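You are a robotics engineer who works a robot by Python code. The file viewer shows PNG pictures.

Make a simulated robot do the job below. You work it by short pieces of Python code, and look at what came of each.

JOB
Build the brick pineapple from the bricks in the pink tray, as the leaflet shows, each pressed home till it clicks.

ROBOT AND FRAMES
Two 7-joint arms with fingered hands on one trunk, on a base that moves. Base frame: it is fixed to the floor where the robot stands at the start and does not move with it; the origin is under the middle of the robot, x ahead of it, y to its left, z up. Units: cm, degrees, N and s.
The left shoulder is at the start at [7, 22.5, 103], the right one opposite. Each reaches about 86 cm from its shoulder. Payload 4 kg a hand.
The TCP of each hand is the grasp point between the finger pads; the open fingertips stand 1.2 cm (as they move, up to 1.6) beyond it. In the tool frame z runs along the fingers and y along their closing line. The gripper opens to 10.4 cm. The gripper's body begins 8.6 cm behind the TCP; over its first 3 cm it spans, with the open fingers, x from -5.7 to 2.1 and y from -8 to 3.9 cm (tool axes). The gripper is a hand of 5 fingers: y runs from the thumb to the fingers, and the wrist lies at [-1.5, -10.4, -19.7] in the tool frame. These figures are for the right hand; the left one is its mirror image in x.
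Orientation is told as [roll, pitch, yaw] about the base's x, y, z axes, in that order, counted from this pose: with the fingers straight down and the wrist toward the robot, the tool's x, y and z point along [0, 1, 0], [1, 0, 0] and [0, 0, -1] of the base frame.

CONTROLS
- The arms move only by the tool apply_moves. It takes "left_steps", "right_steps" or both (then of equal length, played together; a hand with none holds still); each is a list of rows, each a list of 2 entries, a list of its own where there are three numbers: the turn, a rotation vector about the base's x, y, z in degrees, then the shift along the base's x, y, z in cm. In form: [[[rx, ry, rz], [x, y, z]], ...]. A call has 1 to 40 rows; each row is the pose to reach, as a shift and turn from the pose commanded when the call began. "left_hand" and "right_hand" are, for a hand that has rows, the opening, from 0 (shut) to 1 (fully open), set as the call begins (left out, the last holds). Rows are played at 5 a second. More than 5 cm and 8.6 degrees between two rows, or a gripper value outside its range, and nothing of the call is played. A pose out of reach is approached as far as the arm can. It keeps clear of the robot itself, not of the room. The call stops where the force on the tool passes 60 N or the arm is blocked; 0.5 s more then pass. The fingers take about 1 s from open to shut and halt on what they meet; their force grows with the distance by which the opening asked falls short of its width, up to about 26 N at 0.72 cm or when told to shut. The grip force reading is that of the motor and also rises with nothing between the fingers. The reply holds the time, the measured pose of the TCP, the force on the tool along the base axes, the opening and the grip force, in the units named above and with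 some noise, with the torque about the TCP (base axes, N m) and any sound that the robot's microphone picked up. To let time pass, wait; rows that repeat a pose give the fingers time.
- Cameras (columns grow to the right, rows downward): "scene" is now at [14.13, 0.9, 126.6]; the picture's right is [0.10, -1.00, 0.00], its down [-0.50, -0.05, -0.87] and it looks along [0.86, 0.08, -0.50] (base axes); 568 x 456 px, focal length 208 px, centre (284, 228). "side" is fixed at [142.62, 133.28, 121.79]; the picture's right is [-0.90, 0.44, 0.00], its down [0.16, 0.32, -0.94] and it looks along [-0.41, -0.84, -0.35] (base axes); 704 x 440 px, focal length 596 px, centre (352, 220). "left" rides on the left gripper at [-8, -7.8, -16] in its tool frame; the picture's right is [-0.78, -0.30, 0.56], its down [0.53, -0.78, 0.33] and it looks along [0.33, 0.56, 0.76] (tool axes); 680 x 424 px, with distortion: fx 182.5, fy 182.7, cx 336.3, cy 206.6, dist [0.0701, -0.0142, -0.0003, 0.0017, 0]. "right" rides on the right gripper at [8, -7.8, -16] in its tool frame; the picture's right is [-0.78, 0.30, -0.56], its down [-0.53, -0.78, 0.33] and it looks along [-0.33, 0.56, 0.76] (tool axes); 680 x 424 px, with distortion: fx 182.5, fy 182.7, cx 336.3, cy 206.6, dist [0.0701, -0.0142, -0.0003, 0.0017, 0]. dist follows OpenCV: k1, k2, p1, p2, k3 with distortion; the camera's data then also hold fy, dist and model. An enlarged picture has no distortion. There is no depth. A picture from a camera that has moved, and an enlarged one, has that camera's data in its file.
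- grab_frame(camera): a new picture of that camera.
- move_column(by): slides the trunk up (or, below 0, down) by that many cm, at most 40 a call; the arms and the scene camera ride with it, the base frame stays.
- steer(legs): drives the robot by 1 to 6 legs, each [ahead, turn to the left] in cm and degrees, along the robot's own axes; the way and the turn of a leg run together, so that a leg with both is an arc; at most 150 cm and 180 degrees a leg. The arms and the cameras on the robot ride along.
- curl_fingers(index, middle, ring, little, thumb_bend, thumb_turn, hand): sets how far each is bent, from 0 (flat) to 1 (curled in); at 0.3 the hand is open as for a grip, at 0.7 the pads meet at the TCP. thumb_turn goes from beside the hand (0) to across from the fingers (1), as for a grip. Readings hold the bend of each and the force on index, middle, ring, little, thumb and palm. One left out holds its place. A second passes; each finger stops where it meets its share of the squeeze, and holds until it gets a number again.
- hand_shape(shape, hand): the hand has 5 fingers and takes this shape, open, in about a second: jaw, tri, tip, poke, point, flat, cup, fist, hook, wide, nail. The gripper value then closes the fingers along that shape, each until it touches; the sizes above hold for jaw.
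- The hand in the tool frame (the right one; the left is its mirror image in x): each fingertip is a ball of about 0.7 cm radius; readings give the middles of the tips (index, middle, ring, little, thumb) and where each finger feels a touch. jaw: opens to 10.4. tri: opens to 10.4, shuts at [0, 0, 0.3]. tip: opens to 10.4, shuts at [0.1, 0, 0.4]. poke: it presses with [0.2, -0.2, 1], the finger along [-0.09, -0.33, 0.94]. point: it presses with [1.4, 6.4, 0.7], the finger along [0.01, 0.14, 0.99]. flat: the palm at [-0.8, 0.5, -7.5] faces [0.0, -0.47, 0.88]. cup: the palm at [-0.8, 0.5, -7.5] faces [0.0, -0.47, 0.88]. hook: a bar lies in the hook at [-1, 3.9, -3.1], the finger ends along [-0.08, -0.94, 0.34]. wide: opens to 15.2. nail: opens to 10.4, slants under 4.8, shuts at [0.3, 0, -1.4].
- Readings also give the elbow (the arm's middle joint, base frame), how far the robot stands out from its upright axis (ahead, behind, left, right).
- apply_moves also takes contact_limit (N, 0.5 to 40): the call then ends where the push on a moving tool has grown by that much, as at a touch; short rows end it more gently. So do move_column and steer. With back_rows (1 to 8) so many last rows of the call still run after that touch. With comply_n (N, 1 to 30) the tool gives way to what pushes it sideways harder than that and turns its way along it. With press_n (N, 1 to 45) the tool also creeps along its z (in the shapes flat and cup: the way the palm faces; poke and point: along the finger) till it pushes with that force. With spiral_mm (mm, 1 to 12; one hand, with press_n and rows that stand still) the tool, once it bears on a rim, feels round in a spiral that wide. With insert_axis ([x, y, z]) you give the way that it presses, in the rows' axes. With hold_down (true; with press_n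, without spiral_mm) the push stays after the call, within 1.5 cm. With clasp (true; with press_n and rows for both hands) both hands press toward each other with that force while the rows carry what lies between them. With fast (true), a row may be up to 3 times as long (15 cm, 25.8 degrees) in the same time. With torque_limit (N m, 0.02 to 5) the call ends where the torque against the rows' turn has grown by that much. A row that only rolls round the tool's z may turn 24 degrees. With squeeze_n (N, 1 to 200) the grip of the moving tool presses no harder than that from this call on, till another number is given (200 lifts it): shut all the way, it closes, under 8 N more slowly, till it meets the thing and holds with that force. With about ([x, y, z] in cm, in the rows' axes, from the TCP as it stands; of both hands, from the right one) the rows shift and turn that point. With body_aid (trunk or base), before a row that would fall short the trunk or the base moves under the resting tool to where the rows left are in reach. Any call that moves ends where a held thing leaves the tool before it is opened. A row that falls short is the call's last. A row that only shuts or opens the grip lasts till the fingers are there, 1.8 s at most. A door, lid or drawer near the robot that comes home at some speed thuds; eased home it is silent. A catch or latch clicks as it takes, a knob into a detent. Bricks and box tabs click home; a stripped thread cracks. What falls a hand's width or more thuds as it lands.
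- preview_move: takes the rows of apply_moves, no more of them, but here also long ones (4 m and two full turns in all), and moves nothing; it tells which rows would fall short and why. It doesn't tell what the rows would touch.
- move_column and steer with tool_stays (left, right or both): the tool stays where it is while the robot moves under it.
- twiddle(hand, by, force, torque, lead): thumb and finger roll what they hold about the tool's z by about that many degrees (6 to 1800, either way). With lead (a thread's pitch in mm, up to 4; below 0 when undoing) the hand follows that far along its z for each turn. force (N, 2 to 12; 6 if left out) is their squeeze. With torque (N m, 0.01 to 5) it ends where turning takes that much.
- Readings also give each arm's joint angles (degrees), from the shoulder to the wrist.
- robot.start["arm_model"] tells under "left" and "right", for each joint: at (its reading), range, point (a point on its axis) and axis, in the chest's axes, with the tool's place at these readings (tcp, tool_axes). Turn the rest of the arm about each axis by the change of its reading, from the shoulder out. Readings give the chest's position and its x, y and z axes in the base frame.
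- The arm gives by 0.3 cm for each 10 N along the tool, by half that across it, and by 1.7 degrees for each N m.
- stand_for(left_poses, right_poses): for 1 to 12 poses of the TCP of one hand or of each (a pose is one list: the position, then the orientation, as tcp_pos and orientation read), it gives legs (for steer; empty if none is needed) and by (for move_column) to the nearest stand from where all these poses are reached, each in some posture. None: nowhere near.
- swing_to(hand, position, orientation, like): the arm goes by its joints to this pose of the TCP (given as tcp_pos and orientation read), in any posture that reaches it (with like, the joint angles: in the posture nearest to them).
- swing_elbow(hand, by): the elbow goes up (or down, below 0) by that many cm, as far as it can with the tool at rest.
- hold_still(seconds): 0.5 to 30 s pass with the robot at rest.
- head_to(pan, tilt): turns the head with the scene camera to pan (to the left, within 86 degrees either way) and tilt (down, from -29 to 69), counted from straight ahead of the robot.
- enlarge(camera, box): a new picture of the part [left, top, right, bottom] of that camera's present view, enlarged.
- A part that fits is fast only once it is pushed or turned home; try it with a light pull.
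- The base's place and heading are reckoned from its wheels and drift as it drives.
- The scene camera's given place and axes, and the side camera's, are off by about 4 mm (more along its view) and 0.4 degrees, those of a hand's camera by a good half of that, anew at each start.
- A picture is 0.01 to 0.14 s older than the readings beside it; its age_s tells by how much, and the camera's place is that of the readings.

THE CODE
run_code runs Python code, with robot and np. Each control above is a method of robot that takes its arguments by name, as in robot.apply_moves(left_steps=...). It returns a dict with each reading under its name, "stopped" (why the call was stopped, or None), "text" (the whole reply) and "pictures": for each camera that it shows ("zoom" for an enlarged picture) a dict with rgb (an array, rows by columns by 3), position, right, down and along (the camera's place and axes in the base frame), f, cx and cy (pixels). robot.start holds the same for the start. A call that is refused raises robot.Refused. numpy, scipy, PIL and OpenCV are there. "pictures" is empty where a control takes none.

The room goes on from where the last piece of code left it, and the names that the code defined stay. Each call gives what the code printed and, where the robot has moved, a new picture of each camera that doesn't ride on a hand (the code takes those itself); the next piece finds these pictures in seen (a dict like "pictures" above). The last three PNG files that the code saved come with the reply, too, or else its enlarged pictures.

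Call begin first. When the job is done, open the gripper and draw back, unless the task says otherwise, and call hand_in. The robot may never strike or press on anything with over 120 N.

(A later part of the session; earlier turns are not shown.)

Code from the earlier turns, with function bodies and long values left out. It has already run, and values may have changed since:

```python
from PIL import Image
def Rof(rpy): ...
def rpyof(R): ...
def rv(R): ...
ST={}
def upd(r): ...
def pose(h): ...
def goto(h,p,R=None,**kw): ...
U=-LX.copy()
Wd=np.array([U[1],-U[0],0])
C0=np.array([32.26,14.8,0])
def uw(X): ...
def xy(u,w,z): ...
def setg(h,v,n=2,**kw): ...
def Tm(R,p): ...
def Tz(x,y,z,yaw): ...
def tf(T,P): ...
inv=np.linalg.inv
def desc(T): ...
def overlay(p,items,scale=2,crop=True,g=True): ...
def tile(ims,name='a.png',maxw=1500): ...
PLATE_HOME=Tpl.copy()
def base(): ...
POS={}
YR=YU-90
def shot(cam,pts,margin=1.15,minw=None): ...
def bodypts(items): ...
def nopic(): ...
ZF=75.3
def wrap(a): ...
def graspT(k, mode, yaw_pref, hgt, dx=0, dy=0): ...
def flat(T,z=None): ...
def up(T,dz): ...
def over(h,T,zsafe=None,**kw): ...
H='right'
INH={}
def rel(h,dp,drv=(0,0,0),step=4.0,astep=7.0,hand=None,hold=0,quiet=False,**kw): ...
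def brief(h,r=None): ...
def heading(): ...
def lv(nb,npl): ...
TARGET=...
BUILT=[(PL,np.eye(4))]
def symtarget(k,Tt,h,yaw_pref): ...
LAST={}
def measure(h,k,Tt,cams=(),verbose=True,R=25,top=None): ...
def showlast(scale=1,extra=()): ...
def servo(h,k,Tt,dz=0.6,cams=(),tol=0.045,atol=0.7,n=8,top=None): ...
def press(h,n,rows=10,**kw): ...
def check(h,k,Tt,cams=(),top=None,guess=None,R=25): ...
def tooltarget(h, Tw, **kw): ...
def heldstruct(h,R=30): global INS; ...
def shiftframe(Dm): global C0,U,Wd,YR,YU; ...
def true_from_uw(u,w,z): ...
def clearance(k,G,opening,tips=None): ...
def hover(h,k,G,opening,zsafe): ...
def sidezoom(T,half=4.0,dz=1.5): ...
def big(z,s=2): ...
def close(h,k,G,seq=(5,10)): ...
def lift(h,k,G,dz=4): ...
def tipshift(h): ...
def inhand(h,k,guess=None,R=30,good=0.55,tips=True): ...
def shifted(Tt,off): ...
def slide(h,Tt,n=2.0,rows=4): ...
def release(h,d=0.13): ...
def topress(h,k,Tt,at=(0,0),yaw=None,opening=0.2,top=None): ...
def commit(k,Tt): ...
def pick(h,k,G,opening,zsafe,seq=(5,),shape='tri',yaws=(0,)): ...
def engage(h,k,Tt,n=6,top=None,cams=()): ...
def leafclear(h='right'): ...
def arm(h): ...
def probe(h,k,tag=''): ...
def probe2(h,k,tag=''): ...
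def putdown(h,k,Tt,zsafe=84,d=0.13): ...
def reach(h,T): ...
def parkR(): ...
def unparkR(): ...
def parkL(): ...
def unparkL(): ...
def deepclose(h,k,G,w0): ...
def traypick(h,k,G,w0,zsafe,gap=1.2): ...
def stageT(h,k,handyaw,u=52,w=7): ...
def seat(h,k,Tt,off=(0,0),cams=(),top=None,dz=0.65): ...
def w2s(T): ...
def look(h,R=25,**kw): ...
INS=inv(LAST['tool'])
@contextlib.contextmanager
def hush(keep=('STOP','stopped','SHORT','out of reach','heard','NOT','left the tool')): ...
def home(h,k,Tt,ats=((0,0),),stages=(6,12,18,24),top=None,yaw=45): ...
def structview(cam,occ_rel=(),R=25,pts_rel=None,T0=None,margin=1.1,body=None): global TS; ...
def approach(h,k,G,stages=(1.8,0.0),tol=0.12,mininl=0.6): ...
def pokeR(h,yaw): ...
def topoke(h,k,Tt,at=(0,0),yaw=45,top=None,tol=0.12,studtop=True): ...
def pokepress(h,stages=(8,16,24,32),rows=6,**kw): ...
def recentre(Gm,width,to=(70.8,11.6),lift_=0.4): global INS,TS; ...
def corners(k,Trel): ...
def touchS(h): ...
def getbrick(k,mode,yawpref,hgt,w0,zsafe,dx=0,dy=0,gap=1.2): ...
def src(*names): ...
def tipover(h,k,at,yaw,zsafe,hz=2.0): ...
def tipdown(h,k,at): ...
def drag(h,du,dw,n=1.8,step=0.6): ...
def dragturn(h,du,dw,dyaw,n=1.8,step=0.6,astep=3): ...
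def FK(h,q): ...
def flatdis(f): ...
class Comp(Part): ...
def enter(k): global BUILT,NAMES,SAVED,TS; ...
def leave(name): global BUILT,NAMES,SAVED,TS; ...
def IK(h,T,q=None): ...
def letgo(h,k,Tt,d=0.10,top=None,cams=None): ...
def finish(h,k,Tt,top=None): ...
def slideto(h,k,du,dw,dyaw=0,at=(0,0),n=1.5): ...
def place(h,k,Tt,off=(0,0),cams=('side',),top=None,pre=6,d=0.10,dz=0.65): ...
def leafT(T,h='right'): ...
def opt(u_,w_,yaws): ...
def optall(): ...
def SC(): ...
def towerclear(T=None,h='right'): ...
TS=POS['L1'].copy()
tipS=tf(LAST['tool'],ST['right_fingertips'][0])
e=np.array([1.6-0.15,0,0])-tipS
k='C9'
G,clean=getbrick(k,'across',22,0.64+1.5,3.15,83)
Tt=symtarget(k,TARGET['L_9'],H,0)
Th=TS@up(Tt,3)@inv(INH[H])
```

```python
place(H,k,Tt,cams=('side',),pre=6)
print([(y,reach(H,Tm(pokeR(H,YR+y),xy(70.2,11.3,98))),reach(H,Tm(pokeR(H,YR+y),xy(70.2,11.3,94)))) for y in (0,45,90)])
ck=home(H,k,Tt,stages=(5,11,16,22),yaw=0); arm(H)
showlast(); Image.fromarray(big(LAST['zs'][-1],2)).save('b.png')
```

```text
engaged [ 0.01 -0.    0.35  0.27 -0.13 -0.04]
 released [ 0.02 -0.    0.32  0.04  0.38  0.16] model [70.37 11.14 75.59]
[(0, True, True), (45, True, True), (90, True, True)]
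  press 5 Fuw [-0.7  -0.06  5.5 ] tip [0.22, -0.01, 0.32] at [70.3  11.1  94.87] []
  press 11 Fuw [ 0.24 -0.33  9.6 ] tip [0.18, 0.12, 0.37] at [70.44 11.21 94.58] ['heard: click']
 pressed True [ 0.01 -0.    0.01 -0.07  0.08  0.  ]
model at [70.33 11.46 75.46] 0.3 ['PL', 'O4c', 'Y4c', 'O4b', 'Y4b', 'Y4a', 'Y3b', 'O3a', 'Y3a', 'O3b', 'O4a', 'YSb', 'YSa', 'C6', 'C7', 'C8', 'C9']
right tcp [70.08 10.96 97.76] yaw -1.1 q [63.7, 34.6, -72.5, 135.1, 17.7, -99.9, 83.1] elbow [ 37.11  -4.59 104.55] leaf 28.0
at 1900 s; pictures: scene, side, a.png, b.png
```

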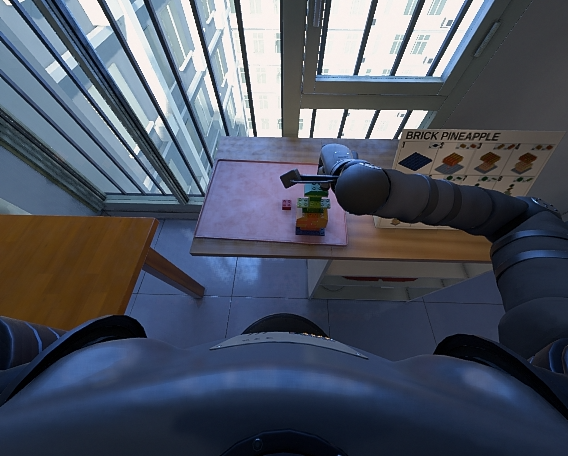

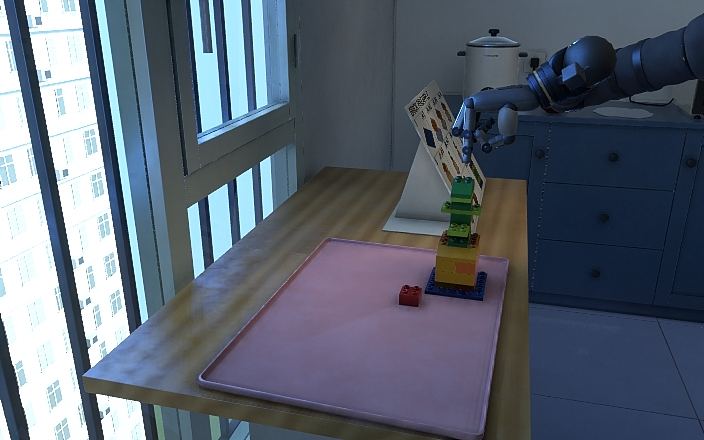

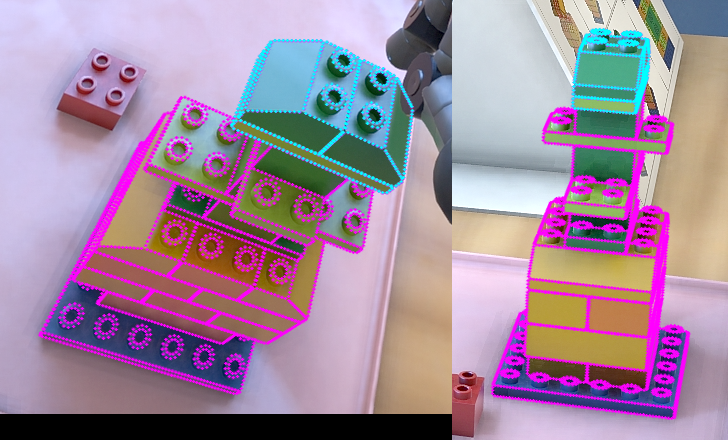

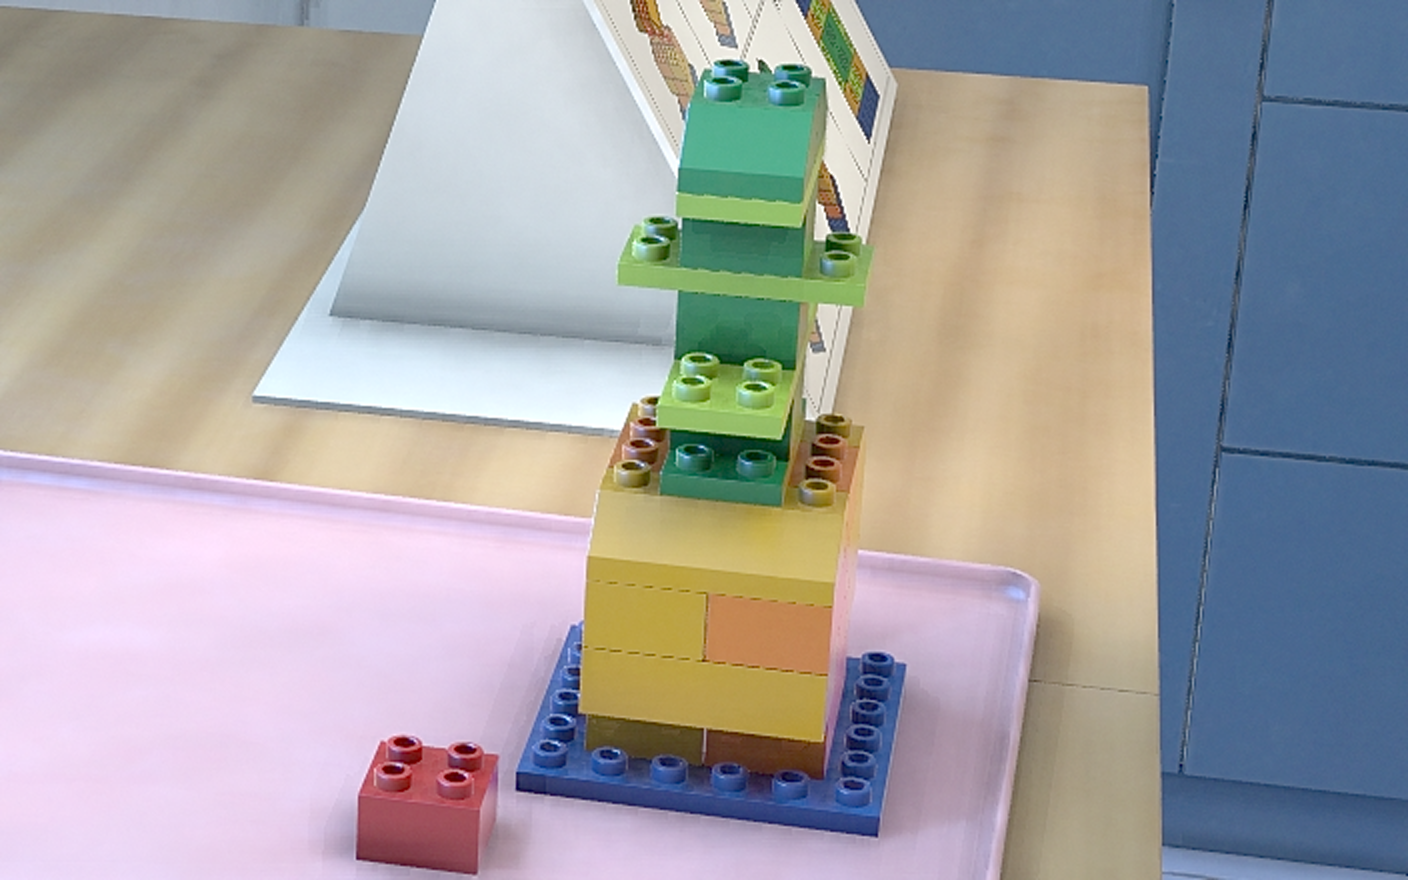

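```python
import linecache
keys=[k_ for k_ in linecache.cache if str(k_).startswith('code')]
print(len(keys),keys[:3],keys[-3:])
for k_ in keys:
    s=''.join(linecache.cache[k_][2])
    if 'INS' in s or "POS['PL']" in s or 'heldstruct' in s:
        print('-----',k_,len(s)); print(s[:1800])
nopic()
```

```text
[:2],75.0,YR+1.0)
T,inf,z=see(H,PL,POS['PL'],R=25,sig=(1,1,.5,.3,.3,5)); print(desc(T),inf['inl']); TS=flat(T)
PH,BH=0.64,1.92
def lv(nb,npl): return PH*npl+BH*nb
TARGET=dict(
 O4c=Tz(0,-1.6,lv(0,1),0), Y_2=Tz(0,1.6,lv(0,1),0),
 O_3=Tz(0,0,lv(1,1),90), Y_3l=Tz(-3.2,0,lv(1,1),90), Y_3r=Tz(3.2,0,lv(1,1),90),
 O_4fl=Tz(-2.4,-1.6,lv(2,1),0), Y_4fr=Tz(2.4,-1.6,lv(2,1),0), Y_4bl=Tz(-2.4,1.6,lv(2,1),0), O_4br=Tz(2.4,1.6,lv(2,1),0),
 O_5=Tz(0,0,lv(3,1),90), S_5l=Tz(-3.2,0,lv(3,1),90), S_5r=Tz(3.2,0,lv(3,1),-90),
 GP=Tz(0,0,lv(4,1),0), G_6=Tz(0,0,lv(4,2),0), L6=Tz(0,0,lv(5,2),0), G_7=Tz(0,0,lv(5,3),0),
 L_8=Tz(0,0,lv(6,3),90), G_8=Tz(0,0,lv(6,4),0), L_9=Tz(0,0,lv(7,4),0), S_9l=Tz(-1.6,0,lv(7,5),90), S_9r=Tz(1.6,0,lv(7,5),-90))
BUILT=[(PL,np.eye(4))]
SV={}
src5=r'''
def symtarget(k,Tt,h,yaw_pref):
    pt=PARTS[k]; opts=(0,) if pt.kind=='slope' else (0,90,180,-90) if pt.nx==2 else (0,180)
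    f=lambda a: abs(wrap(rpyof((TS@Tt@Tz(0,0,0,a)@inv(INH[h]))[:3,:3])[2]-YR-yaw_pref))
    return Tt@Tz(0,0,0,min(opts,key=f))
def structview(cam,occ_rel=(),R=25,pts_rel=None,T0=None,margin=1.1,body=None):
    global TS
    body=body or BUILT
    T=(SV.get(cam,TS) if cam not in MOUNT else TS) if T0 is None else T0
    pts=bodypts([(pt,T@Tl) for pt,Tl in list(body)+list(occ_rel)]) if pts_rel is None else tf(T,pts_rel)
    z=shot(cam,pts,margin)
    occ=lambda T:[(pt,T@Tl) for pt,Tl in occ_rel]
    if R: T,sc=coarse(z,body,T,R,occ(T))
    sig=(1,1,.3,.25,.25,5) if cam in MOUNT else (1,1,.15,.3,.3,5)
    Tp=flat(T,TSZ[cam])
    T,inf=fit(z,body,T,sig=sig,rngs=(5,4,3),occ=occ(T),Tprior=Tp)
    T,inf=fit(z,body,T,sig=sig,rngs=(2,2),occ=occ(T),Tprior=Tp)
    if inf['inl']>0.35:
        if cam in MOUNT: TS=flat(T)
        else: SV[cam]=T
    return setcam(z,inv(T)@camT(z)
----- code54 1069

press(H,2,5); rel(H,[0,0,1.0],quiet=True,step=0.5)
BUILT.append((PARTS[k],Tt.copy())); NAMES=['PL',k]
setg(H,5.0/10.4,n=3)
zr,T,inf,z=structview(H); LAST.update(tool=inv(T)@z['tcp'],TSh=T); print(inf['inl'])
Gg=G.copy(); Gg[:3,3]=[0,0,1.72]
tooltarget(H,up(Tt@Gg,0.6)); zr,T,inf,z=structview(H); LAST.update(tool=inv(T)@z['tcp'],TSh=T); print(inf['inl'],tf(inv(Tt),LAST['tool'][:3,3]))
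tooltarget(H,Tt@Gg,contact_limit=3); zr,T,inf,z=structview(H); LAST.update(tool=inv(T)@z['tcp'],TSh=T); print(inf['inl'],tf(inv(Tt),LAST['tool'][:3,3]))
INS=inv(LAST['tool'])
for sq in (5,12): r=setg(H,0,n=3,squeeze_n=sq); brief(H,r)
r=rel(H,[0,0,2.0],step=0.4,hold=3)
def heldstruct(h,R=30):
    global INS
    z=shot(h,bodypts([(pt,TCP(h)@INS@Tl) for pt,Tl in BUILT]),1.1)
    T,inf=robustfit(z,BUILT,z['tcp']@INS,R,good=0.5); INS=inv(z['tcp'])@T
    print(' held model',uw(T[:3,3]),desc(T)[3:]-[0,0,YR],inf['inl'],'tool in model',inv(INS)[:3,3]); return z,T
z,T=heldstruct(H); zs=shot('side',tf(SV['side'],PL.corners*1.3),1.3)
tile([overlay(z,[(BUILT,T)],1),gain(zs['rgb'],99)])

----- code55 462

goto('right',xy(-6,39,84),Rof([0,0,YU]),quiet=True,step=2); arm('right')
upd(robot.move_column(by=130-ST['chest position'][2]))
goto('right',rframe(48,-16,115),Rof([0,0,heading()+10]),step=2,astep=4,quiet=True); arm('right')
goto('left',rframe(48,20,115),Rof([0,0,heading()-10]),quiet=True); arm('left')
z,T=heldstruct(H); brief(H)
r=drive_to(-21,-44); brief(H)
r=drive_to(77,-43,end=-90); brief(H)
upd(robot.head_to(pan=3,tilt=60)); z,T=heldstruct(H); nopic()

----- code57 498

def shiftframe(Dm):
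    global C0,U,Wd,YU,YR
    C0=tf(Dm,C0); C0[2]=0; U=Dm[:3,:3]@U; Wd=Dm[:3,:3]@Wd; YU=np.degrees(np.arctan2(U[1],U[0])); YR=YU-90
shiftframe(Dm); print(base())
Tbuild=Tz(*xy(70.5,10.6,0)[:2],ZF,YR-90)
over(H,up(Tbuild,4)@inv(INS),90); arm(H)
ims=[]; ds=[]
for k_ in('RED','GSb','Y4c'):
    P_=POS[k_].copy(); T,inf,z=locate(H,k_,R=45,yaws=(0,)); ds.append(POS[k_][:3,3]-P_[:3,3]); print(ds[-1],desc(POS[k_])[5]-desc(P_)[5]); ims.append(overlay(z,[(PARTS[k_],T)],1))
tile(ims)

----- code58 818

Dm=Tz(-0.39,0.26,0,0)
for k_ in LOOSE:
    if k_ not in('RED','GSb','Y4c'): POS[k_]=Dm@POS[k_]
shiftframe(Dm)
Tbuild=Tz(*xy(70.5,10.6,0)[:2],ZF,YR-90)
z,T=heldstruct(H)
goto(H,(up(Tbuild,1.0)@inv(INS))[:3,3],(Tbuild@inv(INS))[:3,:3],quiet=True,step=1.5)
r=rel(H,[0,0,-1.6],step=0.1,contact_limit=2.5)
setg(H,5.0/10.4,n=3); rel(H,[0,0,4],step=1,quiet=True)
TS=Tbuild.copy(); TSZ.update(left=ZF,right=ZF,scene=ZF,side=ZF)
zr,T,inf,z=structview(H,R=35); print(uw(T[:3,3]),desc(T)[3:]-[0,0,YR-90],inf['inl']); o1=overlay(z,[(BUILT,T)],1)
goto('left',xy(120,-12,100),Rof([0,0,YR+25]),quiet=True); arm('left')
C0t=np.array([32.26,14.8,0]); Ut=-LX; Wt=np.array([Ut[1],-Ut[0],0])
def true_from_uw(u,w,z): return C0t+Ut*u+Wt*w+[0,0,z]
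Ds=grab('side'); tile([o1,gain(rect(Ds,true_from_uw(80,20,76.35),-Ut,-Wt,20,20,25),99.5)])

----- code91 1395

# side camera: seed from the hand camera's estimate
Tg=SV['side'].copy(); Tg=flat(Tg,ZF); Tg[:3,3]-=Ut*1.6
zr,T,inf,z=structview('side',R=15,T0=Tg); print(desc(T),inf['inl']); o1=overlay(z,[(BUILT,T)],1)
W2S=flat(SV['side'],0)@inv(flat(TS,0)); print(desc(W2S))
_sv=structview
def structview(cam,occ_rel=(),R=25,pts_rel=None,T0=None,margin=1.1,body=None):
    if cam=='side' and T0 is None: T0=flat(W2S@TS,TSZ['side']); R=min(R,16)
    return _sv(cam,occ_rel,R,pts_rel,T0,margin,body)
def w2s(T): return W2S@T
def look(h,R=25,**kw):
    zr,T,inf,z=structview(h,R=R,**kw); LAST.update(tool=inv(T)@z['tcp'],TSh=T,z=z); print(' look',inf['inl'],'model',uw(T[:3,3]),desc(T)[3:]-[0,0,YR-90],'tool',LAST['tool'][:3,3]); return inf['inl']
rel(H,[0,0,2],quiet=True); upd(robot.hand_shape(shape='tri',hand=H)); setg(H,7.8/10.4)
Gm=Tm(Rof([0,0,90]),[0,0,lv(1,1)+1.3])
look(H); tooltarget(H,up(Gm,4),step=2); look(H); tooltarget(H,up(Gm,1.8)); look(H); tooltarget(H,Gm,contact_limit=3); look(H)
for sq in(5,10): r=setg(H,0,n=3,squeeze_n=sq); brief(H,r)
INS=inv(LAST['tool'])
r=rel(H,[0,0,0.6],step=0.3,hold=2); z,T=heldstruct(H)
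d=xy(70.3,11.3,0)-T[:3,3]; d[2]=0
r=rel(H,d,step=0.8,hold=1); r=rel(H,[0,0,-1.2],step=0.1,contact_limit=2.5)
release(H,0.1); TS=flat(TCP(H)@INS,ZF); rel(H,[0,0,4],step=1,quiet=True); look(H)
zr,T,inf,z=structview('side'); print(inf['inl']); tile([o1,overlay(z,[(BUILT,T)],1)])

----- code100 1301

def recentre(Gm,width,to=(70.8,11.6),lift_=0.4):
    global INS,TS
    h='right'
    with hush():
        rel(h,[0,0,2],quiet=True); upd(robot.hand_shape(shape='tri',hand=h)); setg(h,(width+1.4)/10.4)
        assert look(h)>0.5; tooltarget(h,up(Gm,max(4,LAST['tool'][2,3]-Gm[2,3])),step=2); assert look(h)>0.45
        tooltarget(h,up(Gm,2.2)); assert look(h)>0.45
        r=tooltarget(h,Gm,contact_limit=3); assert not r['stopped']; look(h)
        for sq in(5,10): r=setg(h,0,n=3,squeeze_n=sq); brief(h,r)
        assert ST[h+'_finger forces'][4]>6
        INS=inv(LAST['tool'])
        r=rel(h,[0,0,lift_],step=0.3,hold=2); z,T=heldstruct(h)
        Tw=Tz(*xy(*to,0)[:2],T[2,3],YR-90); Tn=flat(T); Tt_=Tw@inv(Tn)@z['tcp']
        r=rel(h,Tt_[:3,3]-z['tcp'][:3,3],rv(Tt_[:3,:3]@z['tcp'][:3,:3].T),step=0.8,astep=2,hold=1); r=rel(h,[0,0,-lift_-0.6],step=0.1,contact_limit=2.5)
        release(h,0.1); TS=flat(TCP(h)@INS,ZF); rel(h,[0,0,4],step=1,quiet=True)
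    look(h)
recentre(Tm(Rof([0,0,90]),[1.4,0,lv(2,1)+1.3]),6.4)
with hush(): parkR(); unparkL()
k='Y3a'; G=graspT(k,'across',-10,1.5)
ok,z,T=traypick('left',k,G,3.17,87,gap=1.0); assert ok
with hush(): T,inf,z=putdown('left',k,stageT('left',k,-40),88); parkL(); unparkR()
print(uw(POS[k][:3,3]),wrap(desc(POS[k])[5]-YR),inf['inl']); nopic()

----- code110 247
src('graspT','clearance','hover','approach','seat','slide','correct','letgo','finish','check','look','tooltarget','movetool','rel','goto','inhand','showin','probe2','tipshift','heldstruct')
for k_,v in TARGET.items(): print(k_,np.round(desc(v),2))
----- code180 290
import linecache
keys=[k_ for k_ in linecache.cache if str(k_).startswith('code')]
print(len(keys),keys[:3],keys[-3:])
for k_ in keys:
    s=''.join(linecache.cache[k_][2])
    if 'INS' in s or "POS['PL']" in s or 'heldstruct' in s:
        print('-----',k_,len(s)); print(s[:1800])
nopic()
at 1900 s; pictures: none, as the robot has not moved
```

```python
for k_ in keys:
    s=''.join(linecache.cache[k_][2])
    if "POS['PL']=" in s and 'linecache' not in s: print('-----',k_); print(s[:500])
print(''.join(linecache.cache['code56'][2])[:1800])
print(uw(POS['PL'][:3,3]),wrap(desc(POS['PL'])[5]-YR), POS['PL'][:3,3], C0,U,Wd, base())
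nopic()
```

```text
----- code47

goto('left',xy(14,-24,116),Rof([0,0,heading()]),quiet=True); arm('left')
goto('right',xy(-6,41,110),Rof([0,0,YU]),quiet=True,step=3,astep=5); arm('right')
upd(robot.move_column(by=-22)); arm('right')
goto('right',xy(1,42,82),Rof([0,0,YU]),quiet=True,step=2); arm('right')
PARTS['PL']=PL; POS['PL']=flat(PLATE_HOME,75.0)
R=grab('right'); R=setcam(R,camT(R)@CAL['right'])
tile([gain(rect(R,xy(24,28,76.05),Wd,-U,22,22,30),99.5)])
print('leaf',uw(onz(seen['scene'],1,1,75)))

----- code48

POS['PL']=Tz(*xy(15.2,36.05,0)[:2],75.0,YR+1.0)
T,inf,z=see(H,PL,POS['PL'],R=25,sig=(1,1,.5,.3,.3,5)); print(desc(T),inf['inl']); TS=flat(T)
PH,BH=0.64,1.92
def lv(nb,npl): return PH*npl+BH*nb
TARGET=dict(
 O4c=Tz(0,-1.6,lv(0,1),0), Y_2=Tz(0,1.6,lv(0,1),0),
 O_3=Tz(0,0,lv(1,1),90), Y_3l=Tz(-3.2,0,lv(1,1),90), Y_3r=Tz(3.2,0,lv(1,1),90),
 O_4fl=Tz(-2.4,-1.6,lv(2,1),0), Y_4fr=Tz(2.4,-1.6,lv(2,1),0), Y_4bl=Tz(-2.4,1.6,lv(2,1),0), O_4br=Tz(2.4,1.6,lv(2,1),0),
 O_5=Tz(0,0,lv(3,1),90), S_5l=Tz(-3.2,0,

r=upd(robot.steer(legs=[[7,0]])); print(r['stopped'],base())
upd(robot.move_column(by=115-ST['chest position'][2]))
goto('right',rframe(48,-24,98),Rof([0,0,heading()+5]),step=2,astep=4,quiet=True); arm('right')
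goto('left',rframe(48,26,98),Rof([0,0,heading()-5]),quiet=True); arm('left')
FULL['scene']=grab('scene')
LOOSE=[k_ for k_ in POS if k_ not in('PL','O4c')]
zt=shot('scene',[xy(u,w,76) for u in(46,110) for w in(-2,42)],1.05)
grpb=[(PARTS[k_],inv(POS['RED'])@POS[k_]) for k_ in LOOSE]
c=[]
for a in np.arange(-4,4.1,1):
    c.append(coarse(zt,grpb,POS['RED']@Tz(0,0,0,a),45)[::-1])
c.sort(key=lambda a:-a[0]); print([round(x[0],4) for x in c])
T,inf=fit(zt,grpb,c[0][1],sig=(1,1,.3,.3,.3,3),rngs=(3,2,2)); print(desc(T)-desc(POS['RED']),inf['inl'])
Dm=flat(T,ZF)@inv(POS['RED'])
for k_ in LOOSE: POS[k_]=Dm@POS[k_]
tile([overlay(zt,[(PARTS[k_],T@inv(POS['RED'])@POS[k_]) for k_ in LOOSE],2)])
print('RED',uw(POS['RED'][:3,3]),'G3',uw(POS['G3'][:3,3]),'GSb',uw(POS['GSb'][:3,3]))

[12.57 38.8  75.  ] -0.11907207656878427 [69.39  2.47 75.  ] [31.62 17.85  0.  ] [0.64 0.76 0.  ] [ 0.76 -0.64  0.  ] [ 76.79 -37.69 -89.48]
at 1900 s; pictures: none, as the robot has not moved
```

```python
for (u_,w_) in ((62,25),(54,37),(45,38),(40,38),(35,38),(30,38),(25,38),(20,38),(14,38)):
    ok=[y for y in range(-100,101,10) if reach(H,Tm(Rof([0,0,YR+y]),xy(u_,w_,94)))]
    print((u_,w_),ok)
for yaw in (0,-30,-60,-90):
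    T_=Tm(Rof([0,0,YR+yaw]),xy(13.8,38.1,93.2)); print(yaw,robot.stand_for(right_poses=[[list(map(float,T_[:3,3])),list(map(float,rpyof(T_[:3,:3])))]])['text'][:200])
nopic()
```

```text
(62, 25) [-100, -90, -80, -70, -60, -50, -40, -30, -20, -10, 0, 10, 20, 30, 40, 50, 60, 70, 80, 90, 100]
(54, 37) [-70, -60, -50, -40, -30, -20, -10, 0, 10, 20, 30, 40, 50, 60]
(45, 38) [-70, -60, -50, -40, -30, -20, -10, 0, 10, 20, 30, 40]
(40, 38) [-70, -60, -50, -40, -30, -20, -10, 0, 10, 20, 30]
(35, 38) [-70, -60, -50, -40, -30, -20, -10, 0, 10, 20]
(30, 38) [-60, -50, -40, -30, -20, -10, 0, 10]
(25, 38) [-50, -40, -30, -20]
(20, 38) []
(14, 38) []
Traceback (most recent call last):
  File "code182", line 5, in <module>
    T_=Tm(Rof([0,0,YR+yaw]),xy(13.8,38.1,93.2)); print(yaw,robot.stand_for(right_poses=[[list(map(float,T_[:3,3])),list(map(float,rpyof(T_[:3,:3])))]])['text'][:200])
                                                           ~~~~~~~~~~~~~~~^^^^^^^^^^^^^^^^^^^^^^^^^^^^^^^^^^^^^^^^^^^^^^^^^^^^^^^^^^^^^^^^^^^^^^^^^^^^^
Refused: a pose must be a list of 6 entries
at 1900 s; pictures: scene, side
```

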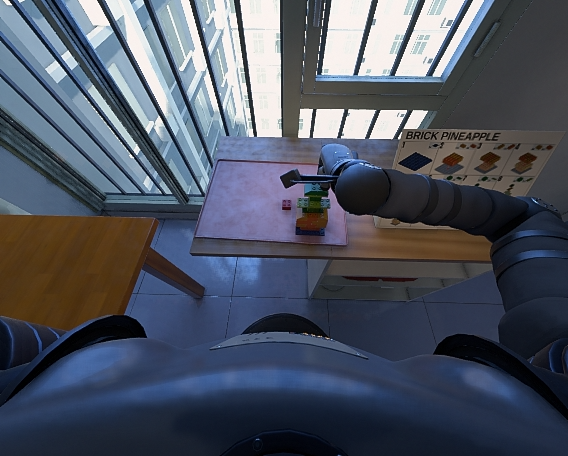

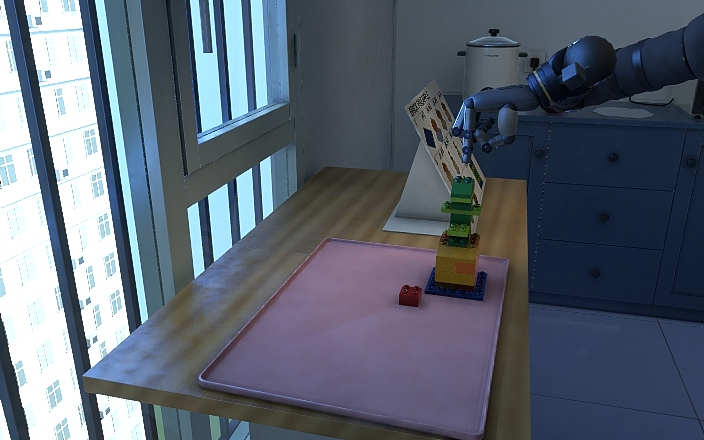

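```python
print(desc(PLATE_HOME), uw(PLATE_HOME[:3,3]))
print([ (y,reach(H,Tm(Rof([0,0,YR+y]),xy(70.3,11.5,92.3))),reach(H,Tm(Rof([0,0,YR+y]),xy(70.3,11.5,97)))) for y in (-90,-75,-60,0,90)])
q=np.array(ST['right_joint angles'])
for (u_,w_,y,zz) in ((70.3,11.5,0,99),(70.3,11.5,-30,99),(70.3,11.5,-60,99),(70.3,11.5,-90,99),(70.3,11.5,-90,92.3),(66,24,-60,94.5),(60,34,-20,94.5),(54,38,0,94.5),(40,38,0,94.5),(40,38,0,92)):
    T_=Tm(Rof([0,0,YR+y]),xy(u_,w_,zz)); q=IK(H,T_,q); print(u_,w_,y,zz,q.round(0),'elbow',uw(FK(H,q)[1][3]).round(0),leafT(T_))
Image.fromarray(big(robot.start['pictures']['side'],2)).save('a.png')
```

```text
[70.5   0.09 74.9  -0.33  0.18 47.8 ] [11.47 41.18 74.9 ]
[(-90, True, True), (-75, True, True), (-60, True, True), (0, True, True), (90, True, True)]
70.3 11.5 0 99 [  70.   29.  -64.  122.   44. -107.   75.] elbow [ 40.  -2. 107.] 26.9
70.3 11.5 -30 99 [  86.   23.  -82.  115.   55. -115.  112.] elbow [ 43.   1. 115.] 28.1
70.3 11.5 -60 99 [ 100.   15.  -96.  103.   77. -115.  144.] elbow [ 48.   2. 122.] 30.0
70.3 11.5 -90 99 [ 104.    9. -104.   90.   97. -115.  167.] elbow [ 51.   2. 124.] 30.4
70.3 11.5 -90 92.3 [  98.    8. -108.   89.   92. -110.  169.] elbow [ 52.   2. 121.] 28.0
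66 24 -60 94.5 [ 102.   13. -112.   79.   75.  -95.  125.] elbow [ 49.   2. 122.] 20.5
60 34 -20 94.5 [ 100.   24. -113.   71.   68.  -63.   77.] elbow [ 43.   0. 121.] 13.8
54 38 0 94.5 [  96.   29. -108.   58.   81.  -48.   37.] elbow [ 40.  -1. 119.] 11.8
40 38 0 94.5 [  93.   38. -104.   49.   92.  -47.   13.] elbow [ 35.  -3. 118.] 10.1
40 38 0 92 [  91.   38. -104.   48.   92.  -44.   13.] elbow [ 36.  -3. 116.] 8.0
at 1900 s; pictures: scene, side, a.png
```

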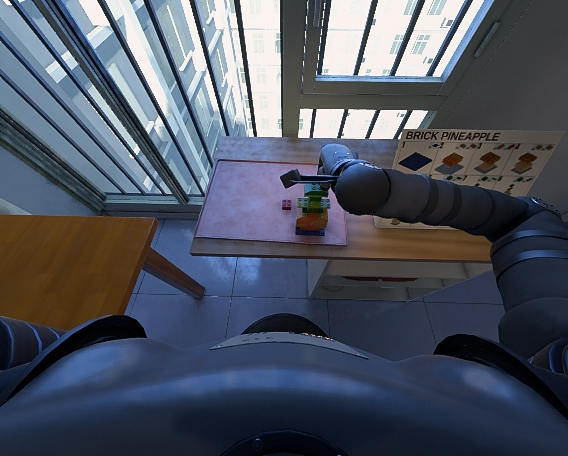

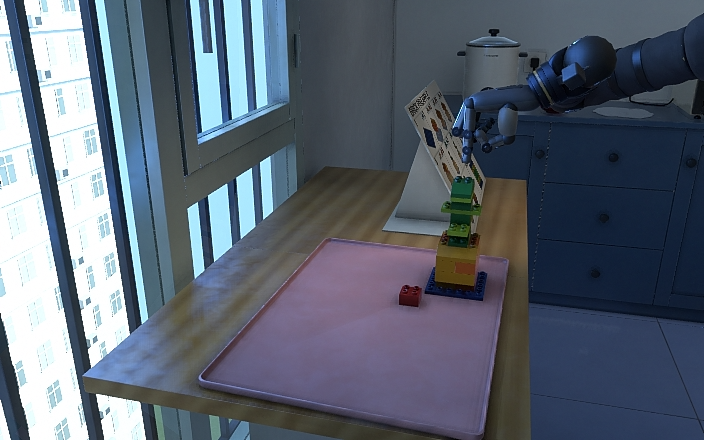

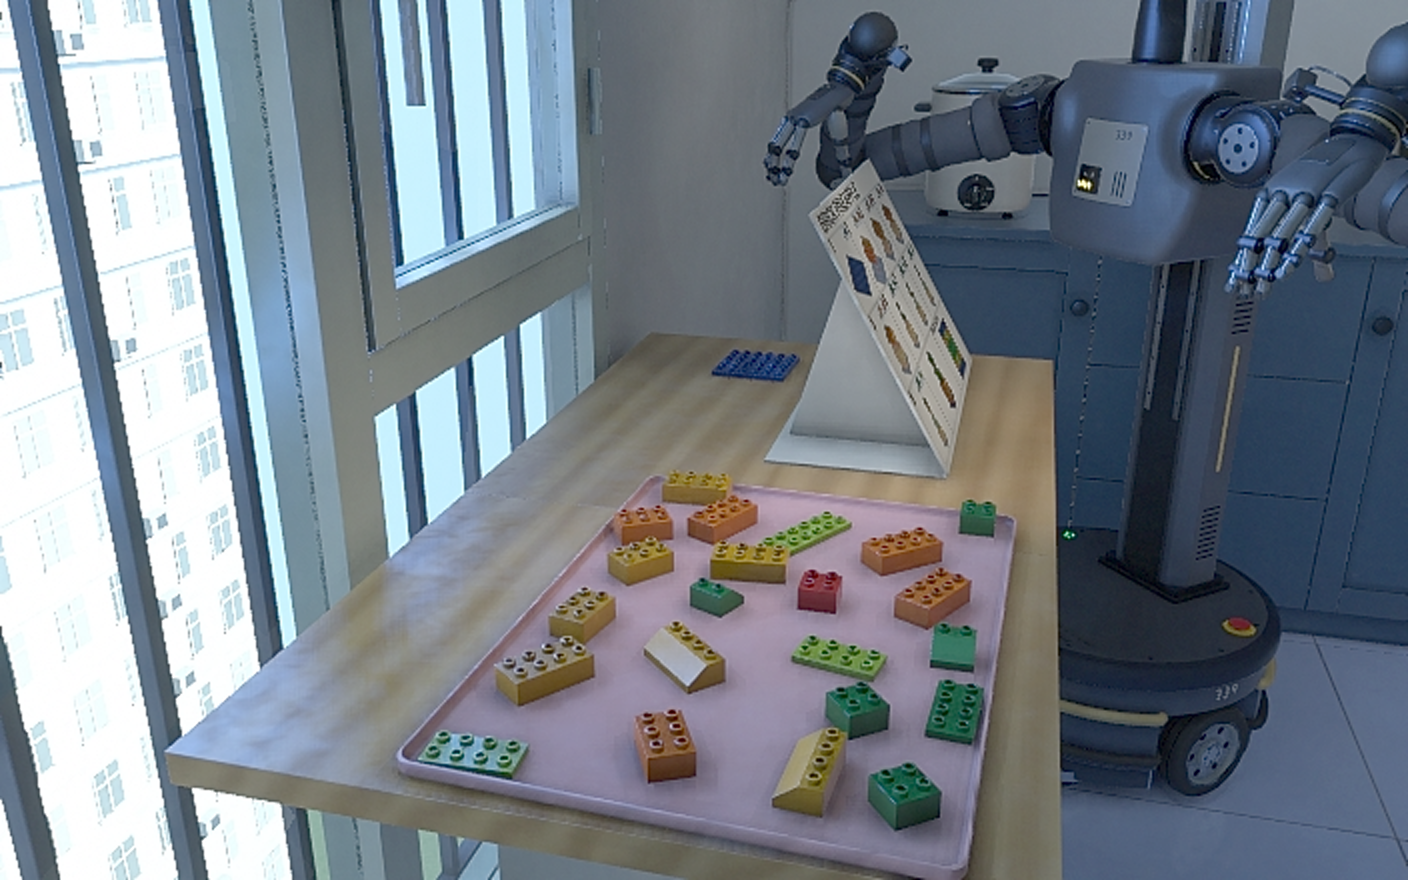

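```python
def gripmodel(Gm,width,sq=(5,10)):
    global INS
    h='right'
    with hush():
        upd(robot.hand_shape(shape='tri',hand=h)); setg(h,(width+1.4)/10.4)
        assert look(h)>0.5; tooltarget(h,up(Gm,max(5.5,LAST['tool'][2,3]-Gm[2,3])),step=2); assert look(h)>0.45
        tooltarget(h,up(Gm,2.8)); assert look(h)>0.45
        r=tooltarget(h,up(Gm,0.0),contact_limit=2); assert not r['stopped']; look(h)
        e=LAST['tool'][:3,3]-Gm[:3,3]
        if np.abs(e).max()>0.1: r=tooltarget(h,Gm,contact_limit=2); look(h)
    print(' tool off',LAST['tool'][:3,3]-Gm[:3,3],ST['right_width'])
    for s in sq: r=setg(h,0,n=3,squeeze_n=s); brief(h,r)
    assert ST[h+'_finger forces'][4]>6
    INS=inv(LAST['tool']); z,T=heldstruct(h); return z,T
rel(H,[0,0,2],quiet=True); goto(H,np.array(ST['right_tcp_pos']),Rof([0,0,YR]),quiet=True)
Gm=Tm(Rof([0,0,90]),[0,0,16+1.6])
z,T=gripmodel(Gm,3.15)
F0=upd(robot.hold_still(seconds=1.0))['right_contact_force']
r=rel(H,[0,0,0.6],step=0.1,hold=2); z,T=heldstruct(H)
F1=upd(robot.hold_still(seconds=4.0))['right_contact_force']; z,T=heldstruct(H); print(F0,F1)
zs=shot('side',bodypts([(pt,w2s(T)@Tl) for pt,Tl in BUILT]),1.1)
tile([overlay(z,[(BUILT,T)],1),big(zs,1)])
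```

```text
tool off [-0.04 -0.02  0.05] 4.49
t=1910.0 r uw=[70.26 11.29 93.01] F=[0.1 0.7 0.4] T=[-0.03  0.02  0.03] w=2.97 ff=[2.2, 2.2, 4.2]
t=1910.8 r uw=[70.26 11.29 93.02] F=[-0.2 -0.3 -0.4] T=[-0.02 -0.01  0.  ] w=2.74 ff=[4.5, 3.8, 8.4]
 held model [70.2  11.2  75.61] [  0.2   -0.15 -89.14] 0.7 tool in model [-0.04  0.11 17.57]
t=1913.5 r uw=[70.38 11.36 93.54] F=[ 0.6 -0.6 -1.7] T=[-0.02  0.01  0.02] w=2.71 ff=[4.4, 3.6, 8.0]
 held model [70.04 11.28 75.98] [  0.01  -0.88 -89.06] 0.71 tool in model [-0.05  0.12 17.6 ]
 held model [70.53 11.18 75.93] [ -0.23   0.66 -90.06] 0.72 tool in model [-0.03  0.13 17.63]
[0.6, 1.6, 0.4] [0.0, 0.6, -0.5]
at 1918 s; pictures: scene, side, a.png
```

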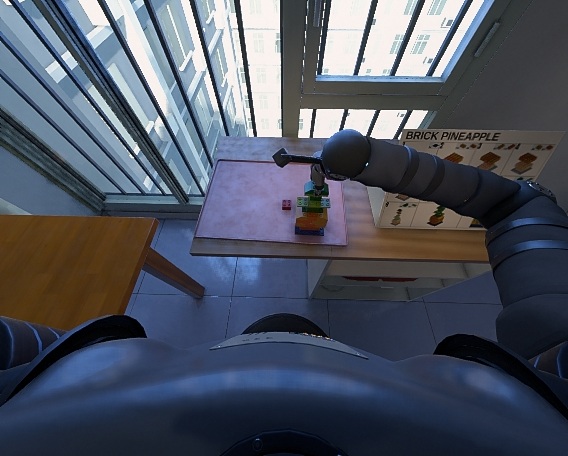

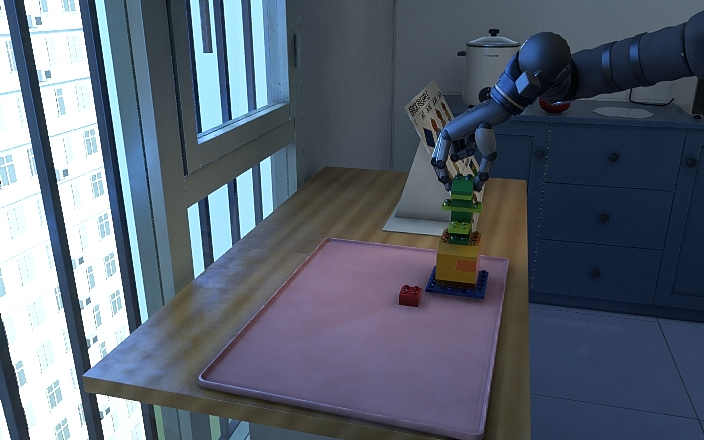

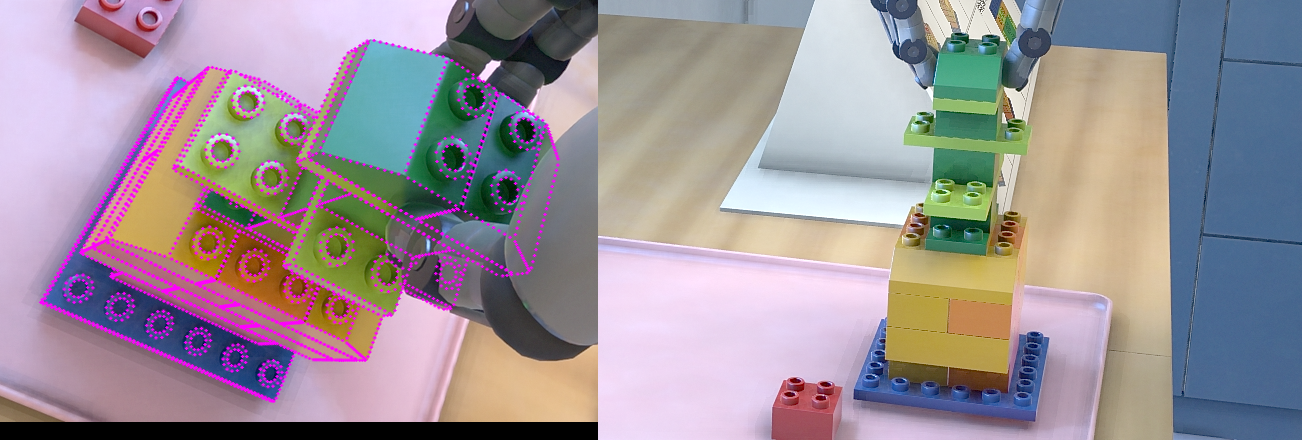

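```python
def movemodel(u_,w_,zz,yaw,step=0.6,astep=2.0):
    h='right'; Tw=Tz(*xy(u_,w_,0)[:2],zz,YR+yaw)@inv(INS); p0,R0=pose(h)
    dp=Tw[:3,3]-p0; dr=rv(Tw[:3,:3]@R0.T); n=int(max(4,np.ceil(1.3*np.linalg.norm(dp)/step),np.ceil(1.3*np.linalg.norm(dr)/astep))); assert n<=39,n
    s=np.arange(1,n+1)/n; s=0.5*s+0.5*(0.5-0.5*np.cos(np.pi*s))
    rows=[[list(map(float,dr*a)),list(map(float,dp*a))] for a in s]; rows+=[rows[-1]]
    pv=robot.preview_move(right_steps=rows); assert 'every row is in reach' in pv['text'],pv['text'][:300]
    r=upd(robot.apply_moves(right_steps=rows,contact_limit=4)); brief(h,r); z,T=heldstruct(h)
    assert not r['stopped']; return z,T
def setdown(zf):
    global TS
    h='right'; z,T=heldstruct(h); c=uw(T[:3,3]); yaw=wrap(desc(T)[5]-YR)
    z,T=movemodel(c[0],c[1],zf+0.7,yaw)
    r=rel(h,[0,0,-1.2],step=0.06,contact_limit=3); z,T=heldstruct(h); assert r['stopped']
    press(h,1.0,3); release(h,0.1); TS=flat(T); rel(h,[0,0,5.5],step=0.8,quiet=True,hold=1); return look(h)
z,T=movemodel(69.5,14,76.6,-90)
z,T=movemodel(66,25,76.6,-90)
z,T=movemodel(66,25,76.6,-50)
z,T=movemodel(66,25,76.6,-10); arm(H)
setdown(ZF); nopic()
```

```text
t=1919.6 r uw=[69.41 14.06 94.3 ] F=[ 0.8 -0.2 -2.1] T=[ 0.05 -0.02  0.03] w=2.65 ff=[4.5, 3.8, 8.4]
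 held model [69.88 14.02 76.66] [  0.21   1.65 -88.57] 0.67 tool in model [-0.08  0.14 17.67]
t=1926.5 r uw=[66.22 25.17 94.17] F=[-0.7  1.  -1.7] T=[ 0.02 -0.03 -0.05] w=2.74 ff=[4.5, 3.7, 8.5]
 held model [65.62 25.42 76.78] [  1.26  -1.61 -90.59] 0.62 tool in model [-0.09  0.22 17.56]
t=1933.1 r uw=[66.11 24.99 94.24] F=[ 0.  -0.6 -2.5] T=[-0.03  0.    0.  ] w=2.73 ff=[4.1, 3.5, 7.8]
 held model [66.35 24.72 76.66] [  0.14   1.72 -48.82] 0.7 tool in model [-0.07  0.19 17.61]
t=1939.0 r uw=[66.29 25.1  94.15] F=[ 0.4  0.1 -1.9] T=[0.02 0.01 0.01] w=2.68 ff=[3.8, 4.5, 8.4]
 held model [65.88 25.55 76.62] [ -0.24  -1.83 -10.98] 0.71 tool in model [-0.04  0.19 17.63]
right tcp [66.29 25.1  94.15] yaw 78.2 q [74.0, 30.1, -65.2, 72.1, 93.4, -72.6, -42.9] elbow [ 39.18  -1.92 109.  ] leaf 14.9
 held model [65.86 25.49 76.63] [ -0.29  -1.68 -10.99] 0.71 tool in model [-0.04  0.19 17.63]
t=1940.6 r uw=[66.01 25.49 93.51] F=[ 1.   0.7 -2.6] T=[-0.01  0.01 -0.03] w=2.68 ff=[3.8, 4.4, 8.3]
 held model [65.69 25.63 76.02] [ -0.02  -0.57 -10.99] 0.7 tool in model [-0.04  0.19 17.63]
t=1944.2 r uw=[66.06 25.51 93.03] F=[-0.3 -0.2 -1.3] T=[ 0.02 -0.01 -0.01] w=2.69 ff=[3.8, 4.4, 8.5]
   | stopped in row 15 (right hand): the force on the tool changed by as much as was asked
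 held model [65.86 25.5  75.53] [  0.16  -0.23 -10.95] 0.69 tool in model [-0.05  0.22 17.61]
t=1945.0 r uw=[66.08 25.53 93.03] F=[ 0.2  0.  -0.3] T=[0.01 0.   0.03] w=2.72 ff=[4.3, 3.4, 7.9]
 bend [0.61, 0.61, 1.0, 1.0, 0.59, 1.0]
t=1946.3 r uw=[66.09 25.53 93.03] F=[-0.6  0.3 -0.3] T=[0.   0.02 0.03] w=5.2 ff=[0.1, 0.0, 0.1]
 tips [[0.6, 3.22, 0.35], [-1.12, 3.06, 0.43], [-2.56, -0.48, -6.56], [-3.71, -0.58, -7.06], [-0.21, -3.51, 0.26]] fingers
 look 0.76 model [65.8 25.4 75.5] [ 0.07 -0.13 78.38] tool [-0.06  0.21 23.03]
at 1948 s; pictures: scene, side
```

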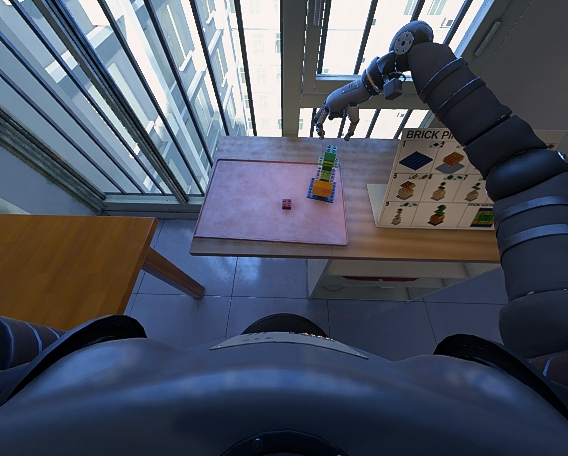

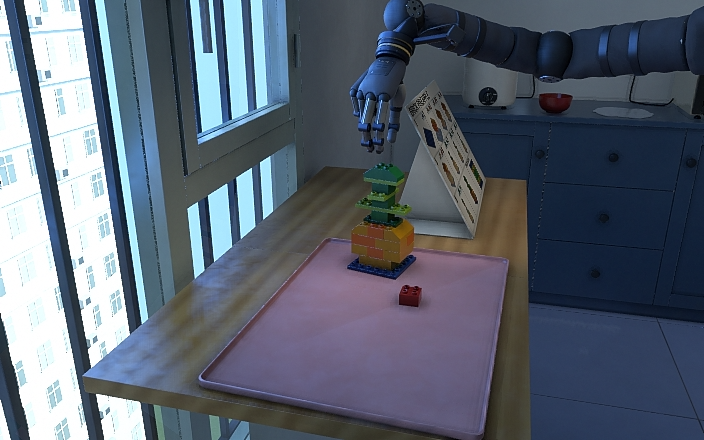

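```python
zs=shot('side',bodypts([(pt,w2s(TS)@Tl) for pt,Tl in BUILT]),1.1); Image.fromarray(big(zs,2)).save('b.png')
rel(H,[0,0,1],quiet=True); goto(H,np.array(ST['right_tcp_pos']),Rof([0,0,YR-11]),quiet=True,astep=5); arm(H)
Gm=Tm(Rof([0,0,0]),[0,0,16.85])
z,T=gripmodel(Gm,6.35); print(tf(inv(INS),np.array(ST['right_fingertips'])[[0,1,4]]))
r=rel(H,[0,0,0.6],step=0.1,hold=2); z,T=heldstruct(H)
upd(robot.hold_still(seconds=5.0)); z,T=heldstruct(H); print(tf(inv(INS),np.array(ST['right_fingertips'])[[0,1,4]]),ST['right_finger forces'])
zs=shot('side',bodypts([(pt,w2s(T)@Tl) for pt,Tl in BUILT[-2:]]),1.6)
tile([overlay(z,[(BUILT,T)],1),big(zs,1)])
```

```text
right tcp [66.22 25.38 99.43] yaw -11.2 q [81.9, 28.2, -73.0, 93.2, 48.0, -91.4, 69.9] elbow [ 40.38  -0.16 112.05] leaf 19.5
 tool off [-0.07  0.04 -0.03] 7.96
t=1960.2 r uw=[65.8  25.39 92.2 ] F=[ 1.5 -0.1  0.7] T=[-0.01 -0.02  0.  ] w=6.12 ff=[1.9, 2.3, 3.7]
t=1961.0 r uw=[65.8  25.39 92.19] F=[ 0.7 -0.3 -0.7] T=[-0.04 -0.03  0.  ] w=5.85 ff=[5.1, 4.7, 9.3]
 held model [65.8  25.26 75.46] [ -0.08  -0.38 -12.25] 0.72 tool in model [ 0.15  0.01 16.77]
[[ 3.78  0.94 16.33]
 [ 3.69 -0.84 16.42]
 [-3.65  0.13 16.47]]
t=1962.7 r uw=[65.89 25.51 92.76] F=[ 0.5 -1.1 -2. ] T=[-0.01 -0.01  0.01] w=5.82 ff=[4.7, 4.5, 9.2]
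 held model [65.77 25.42 76.02] [ -0.35  -0.37 -11.98] 0.71 tool in model [ 0.17 -0.   16.81]
 held model [66.03 25.45 76.02] [  0.5   -0.29 -12.43] 0.7 tool in model [ 0.17 -0.   16.79]
[[ 3.63  0.94 16.39]
 [ 3.64 -0.75 16.41]
 [-3.64  0.09 16.49]] [5.3, 4.7, 0.0, 0.1, 10.0, 0.0]
at 1968 s; pictures: scene, side, b.png, a.png
```

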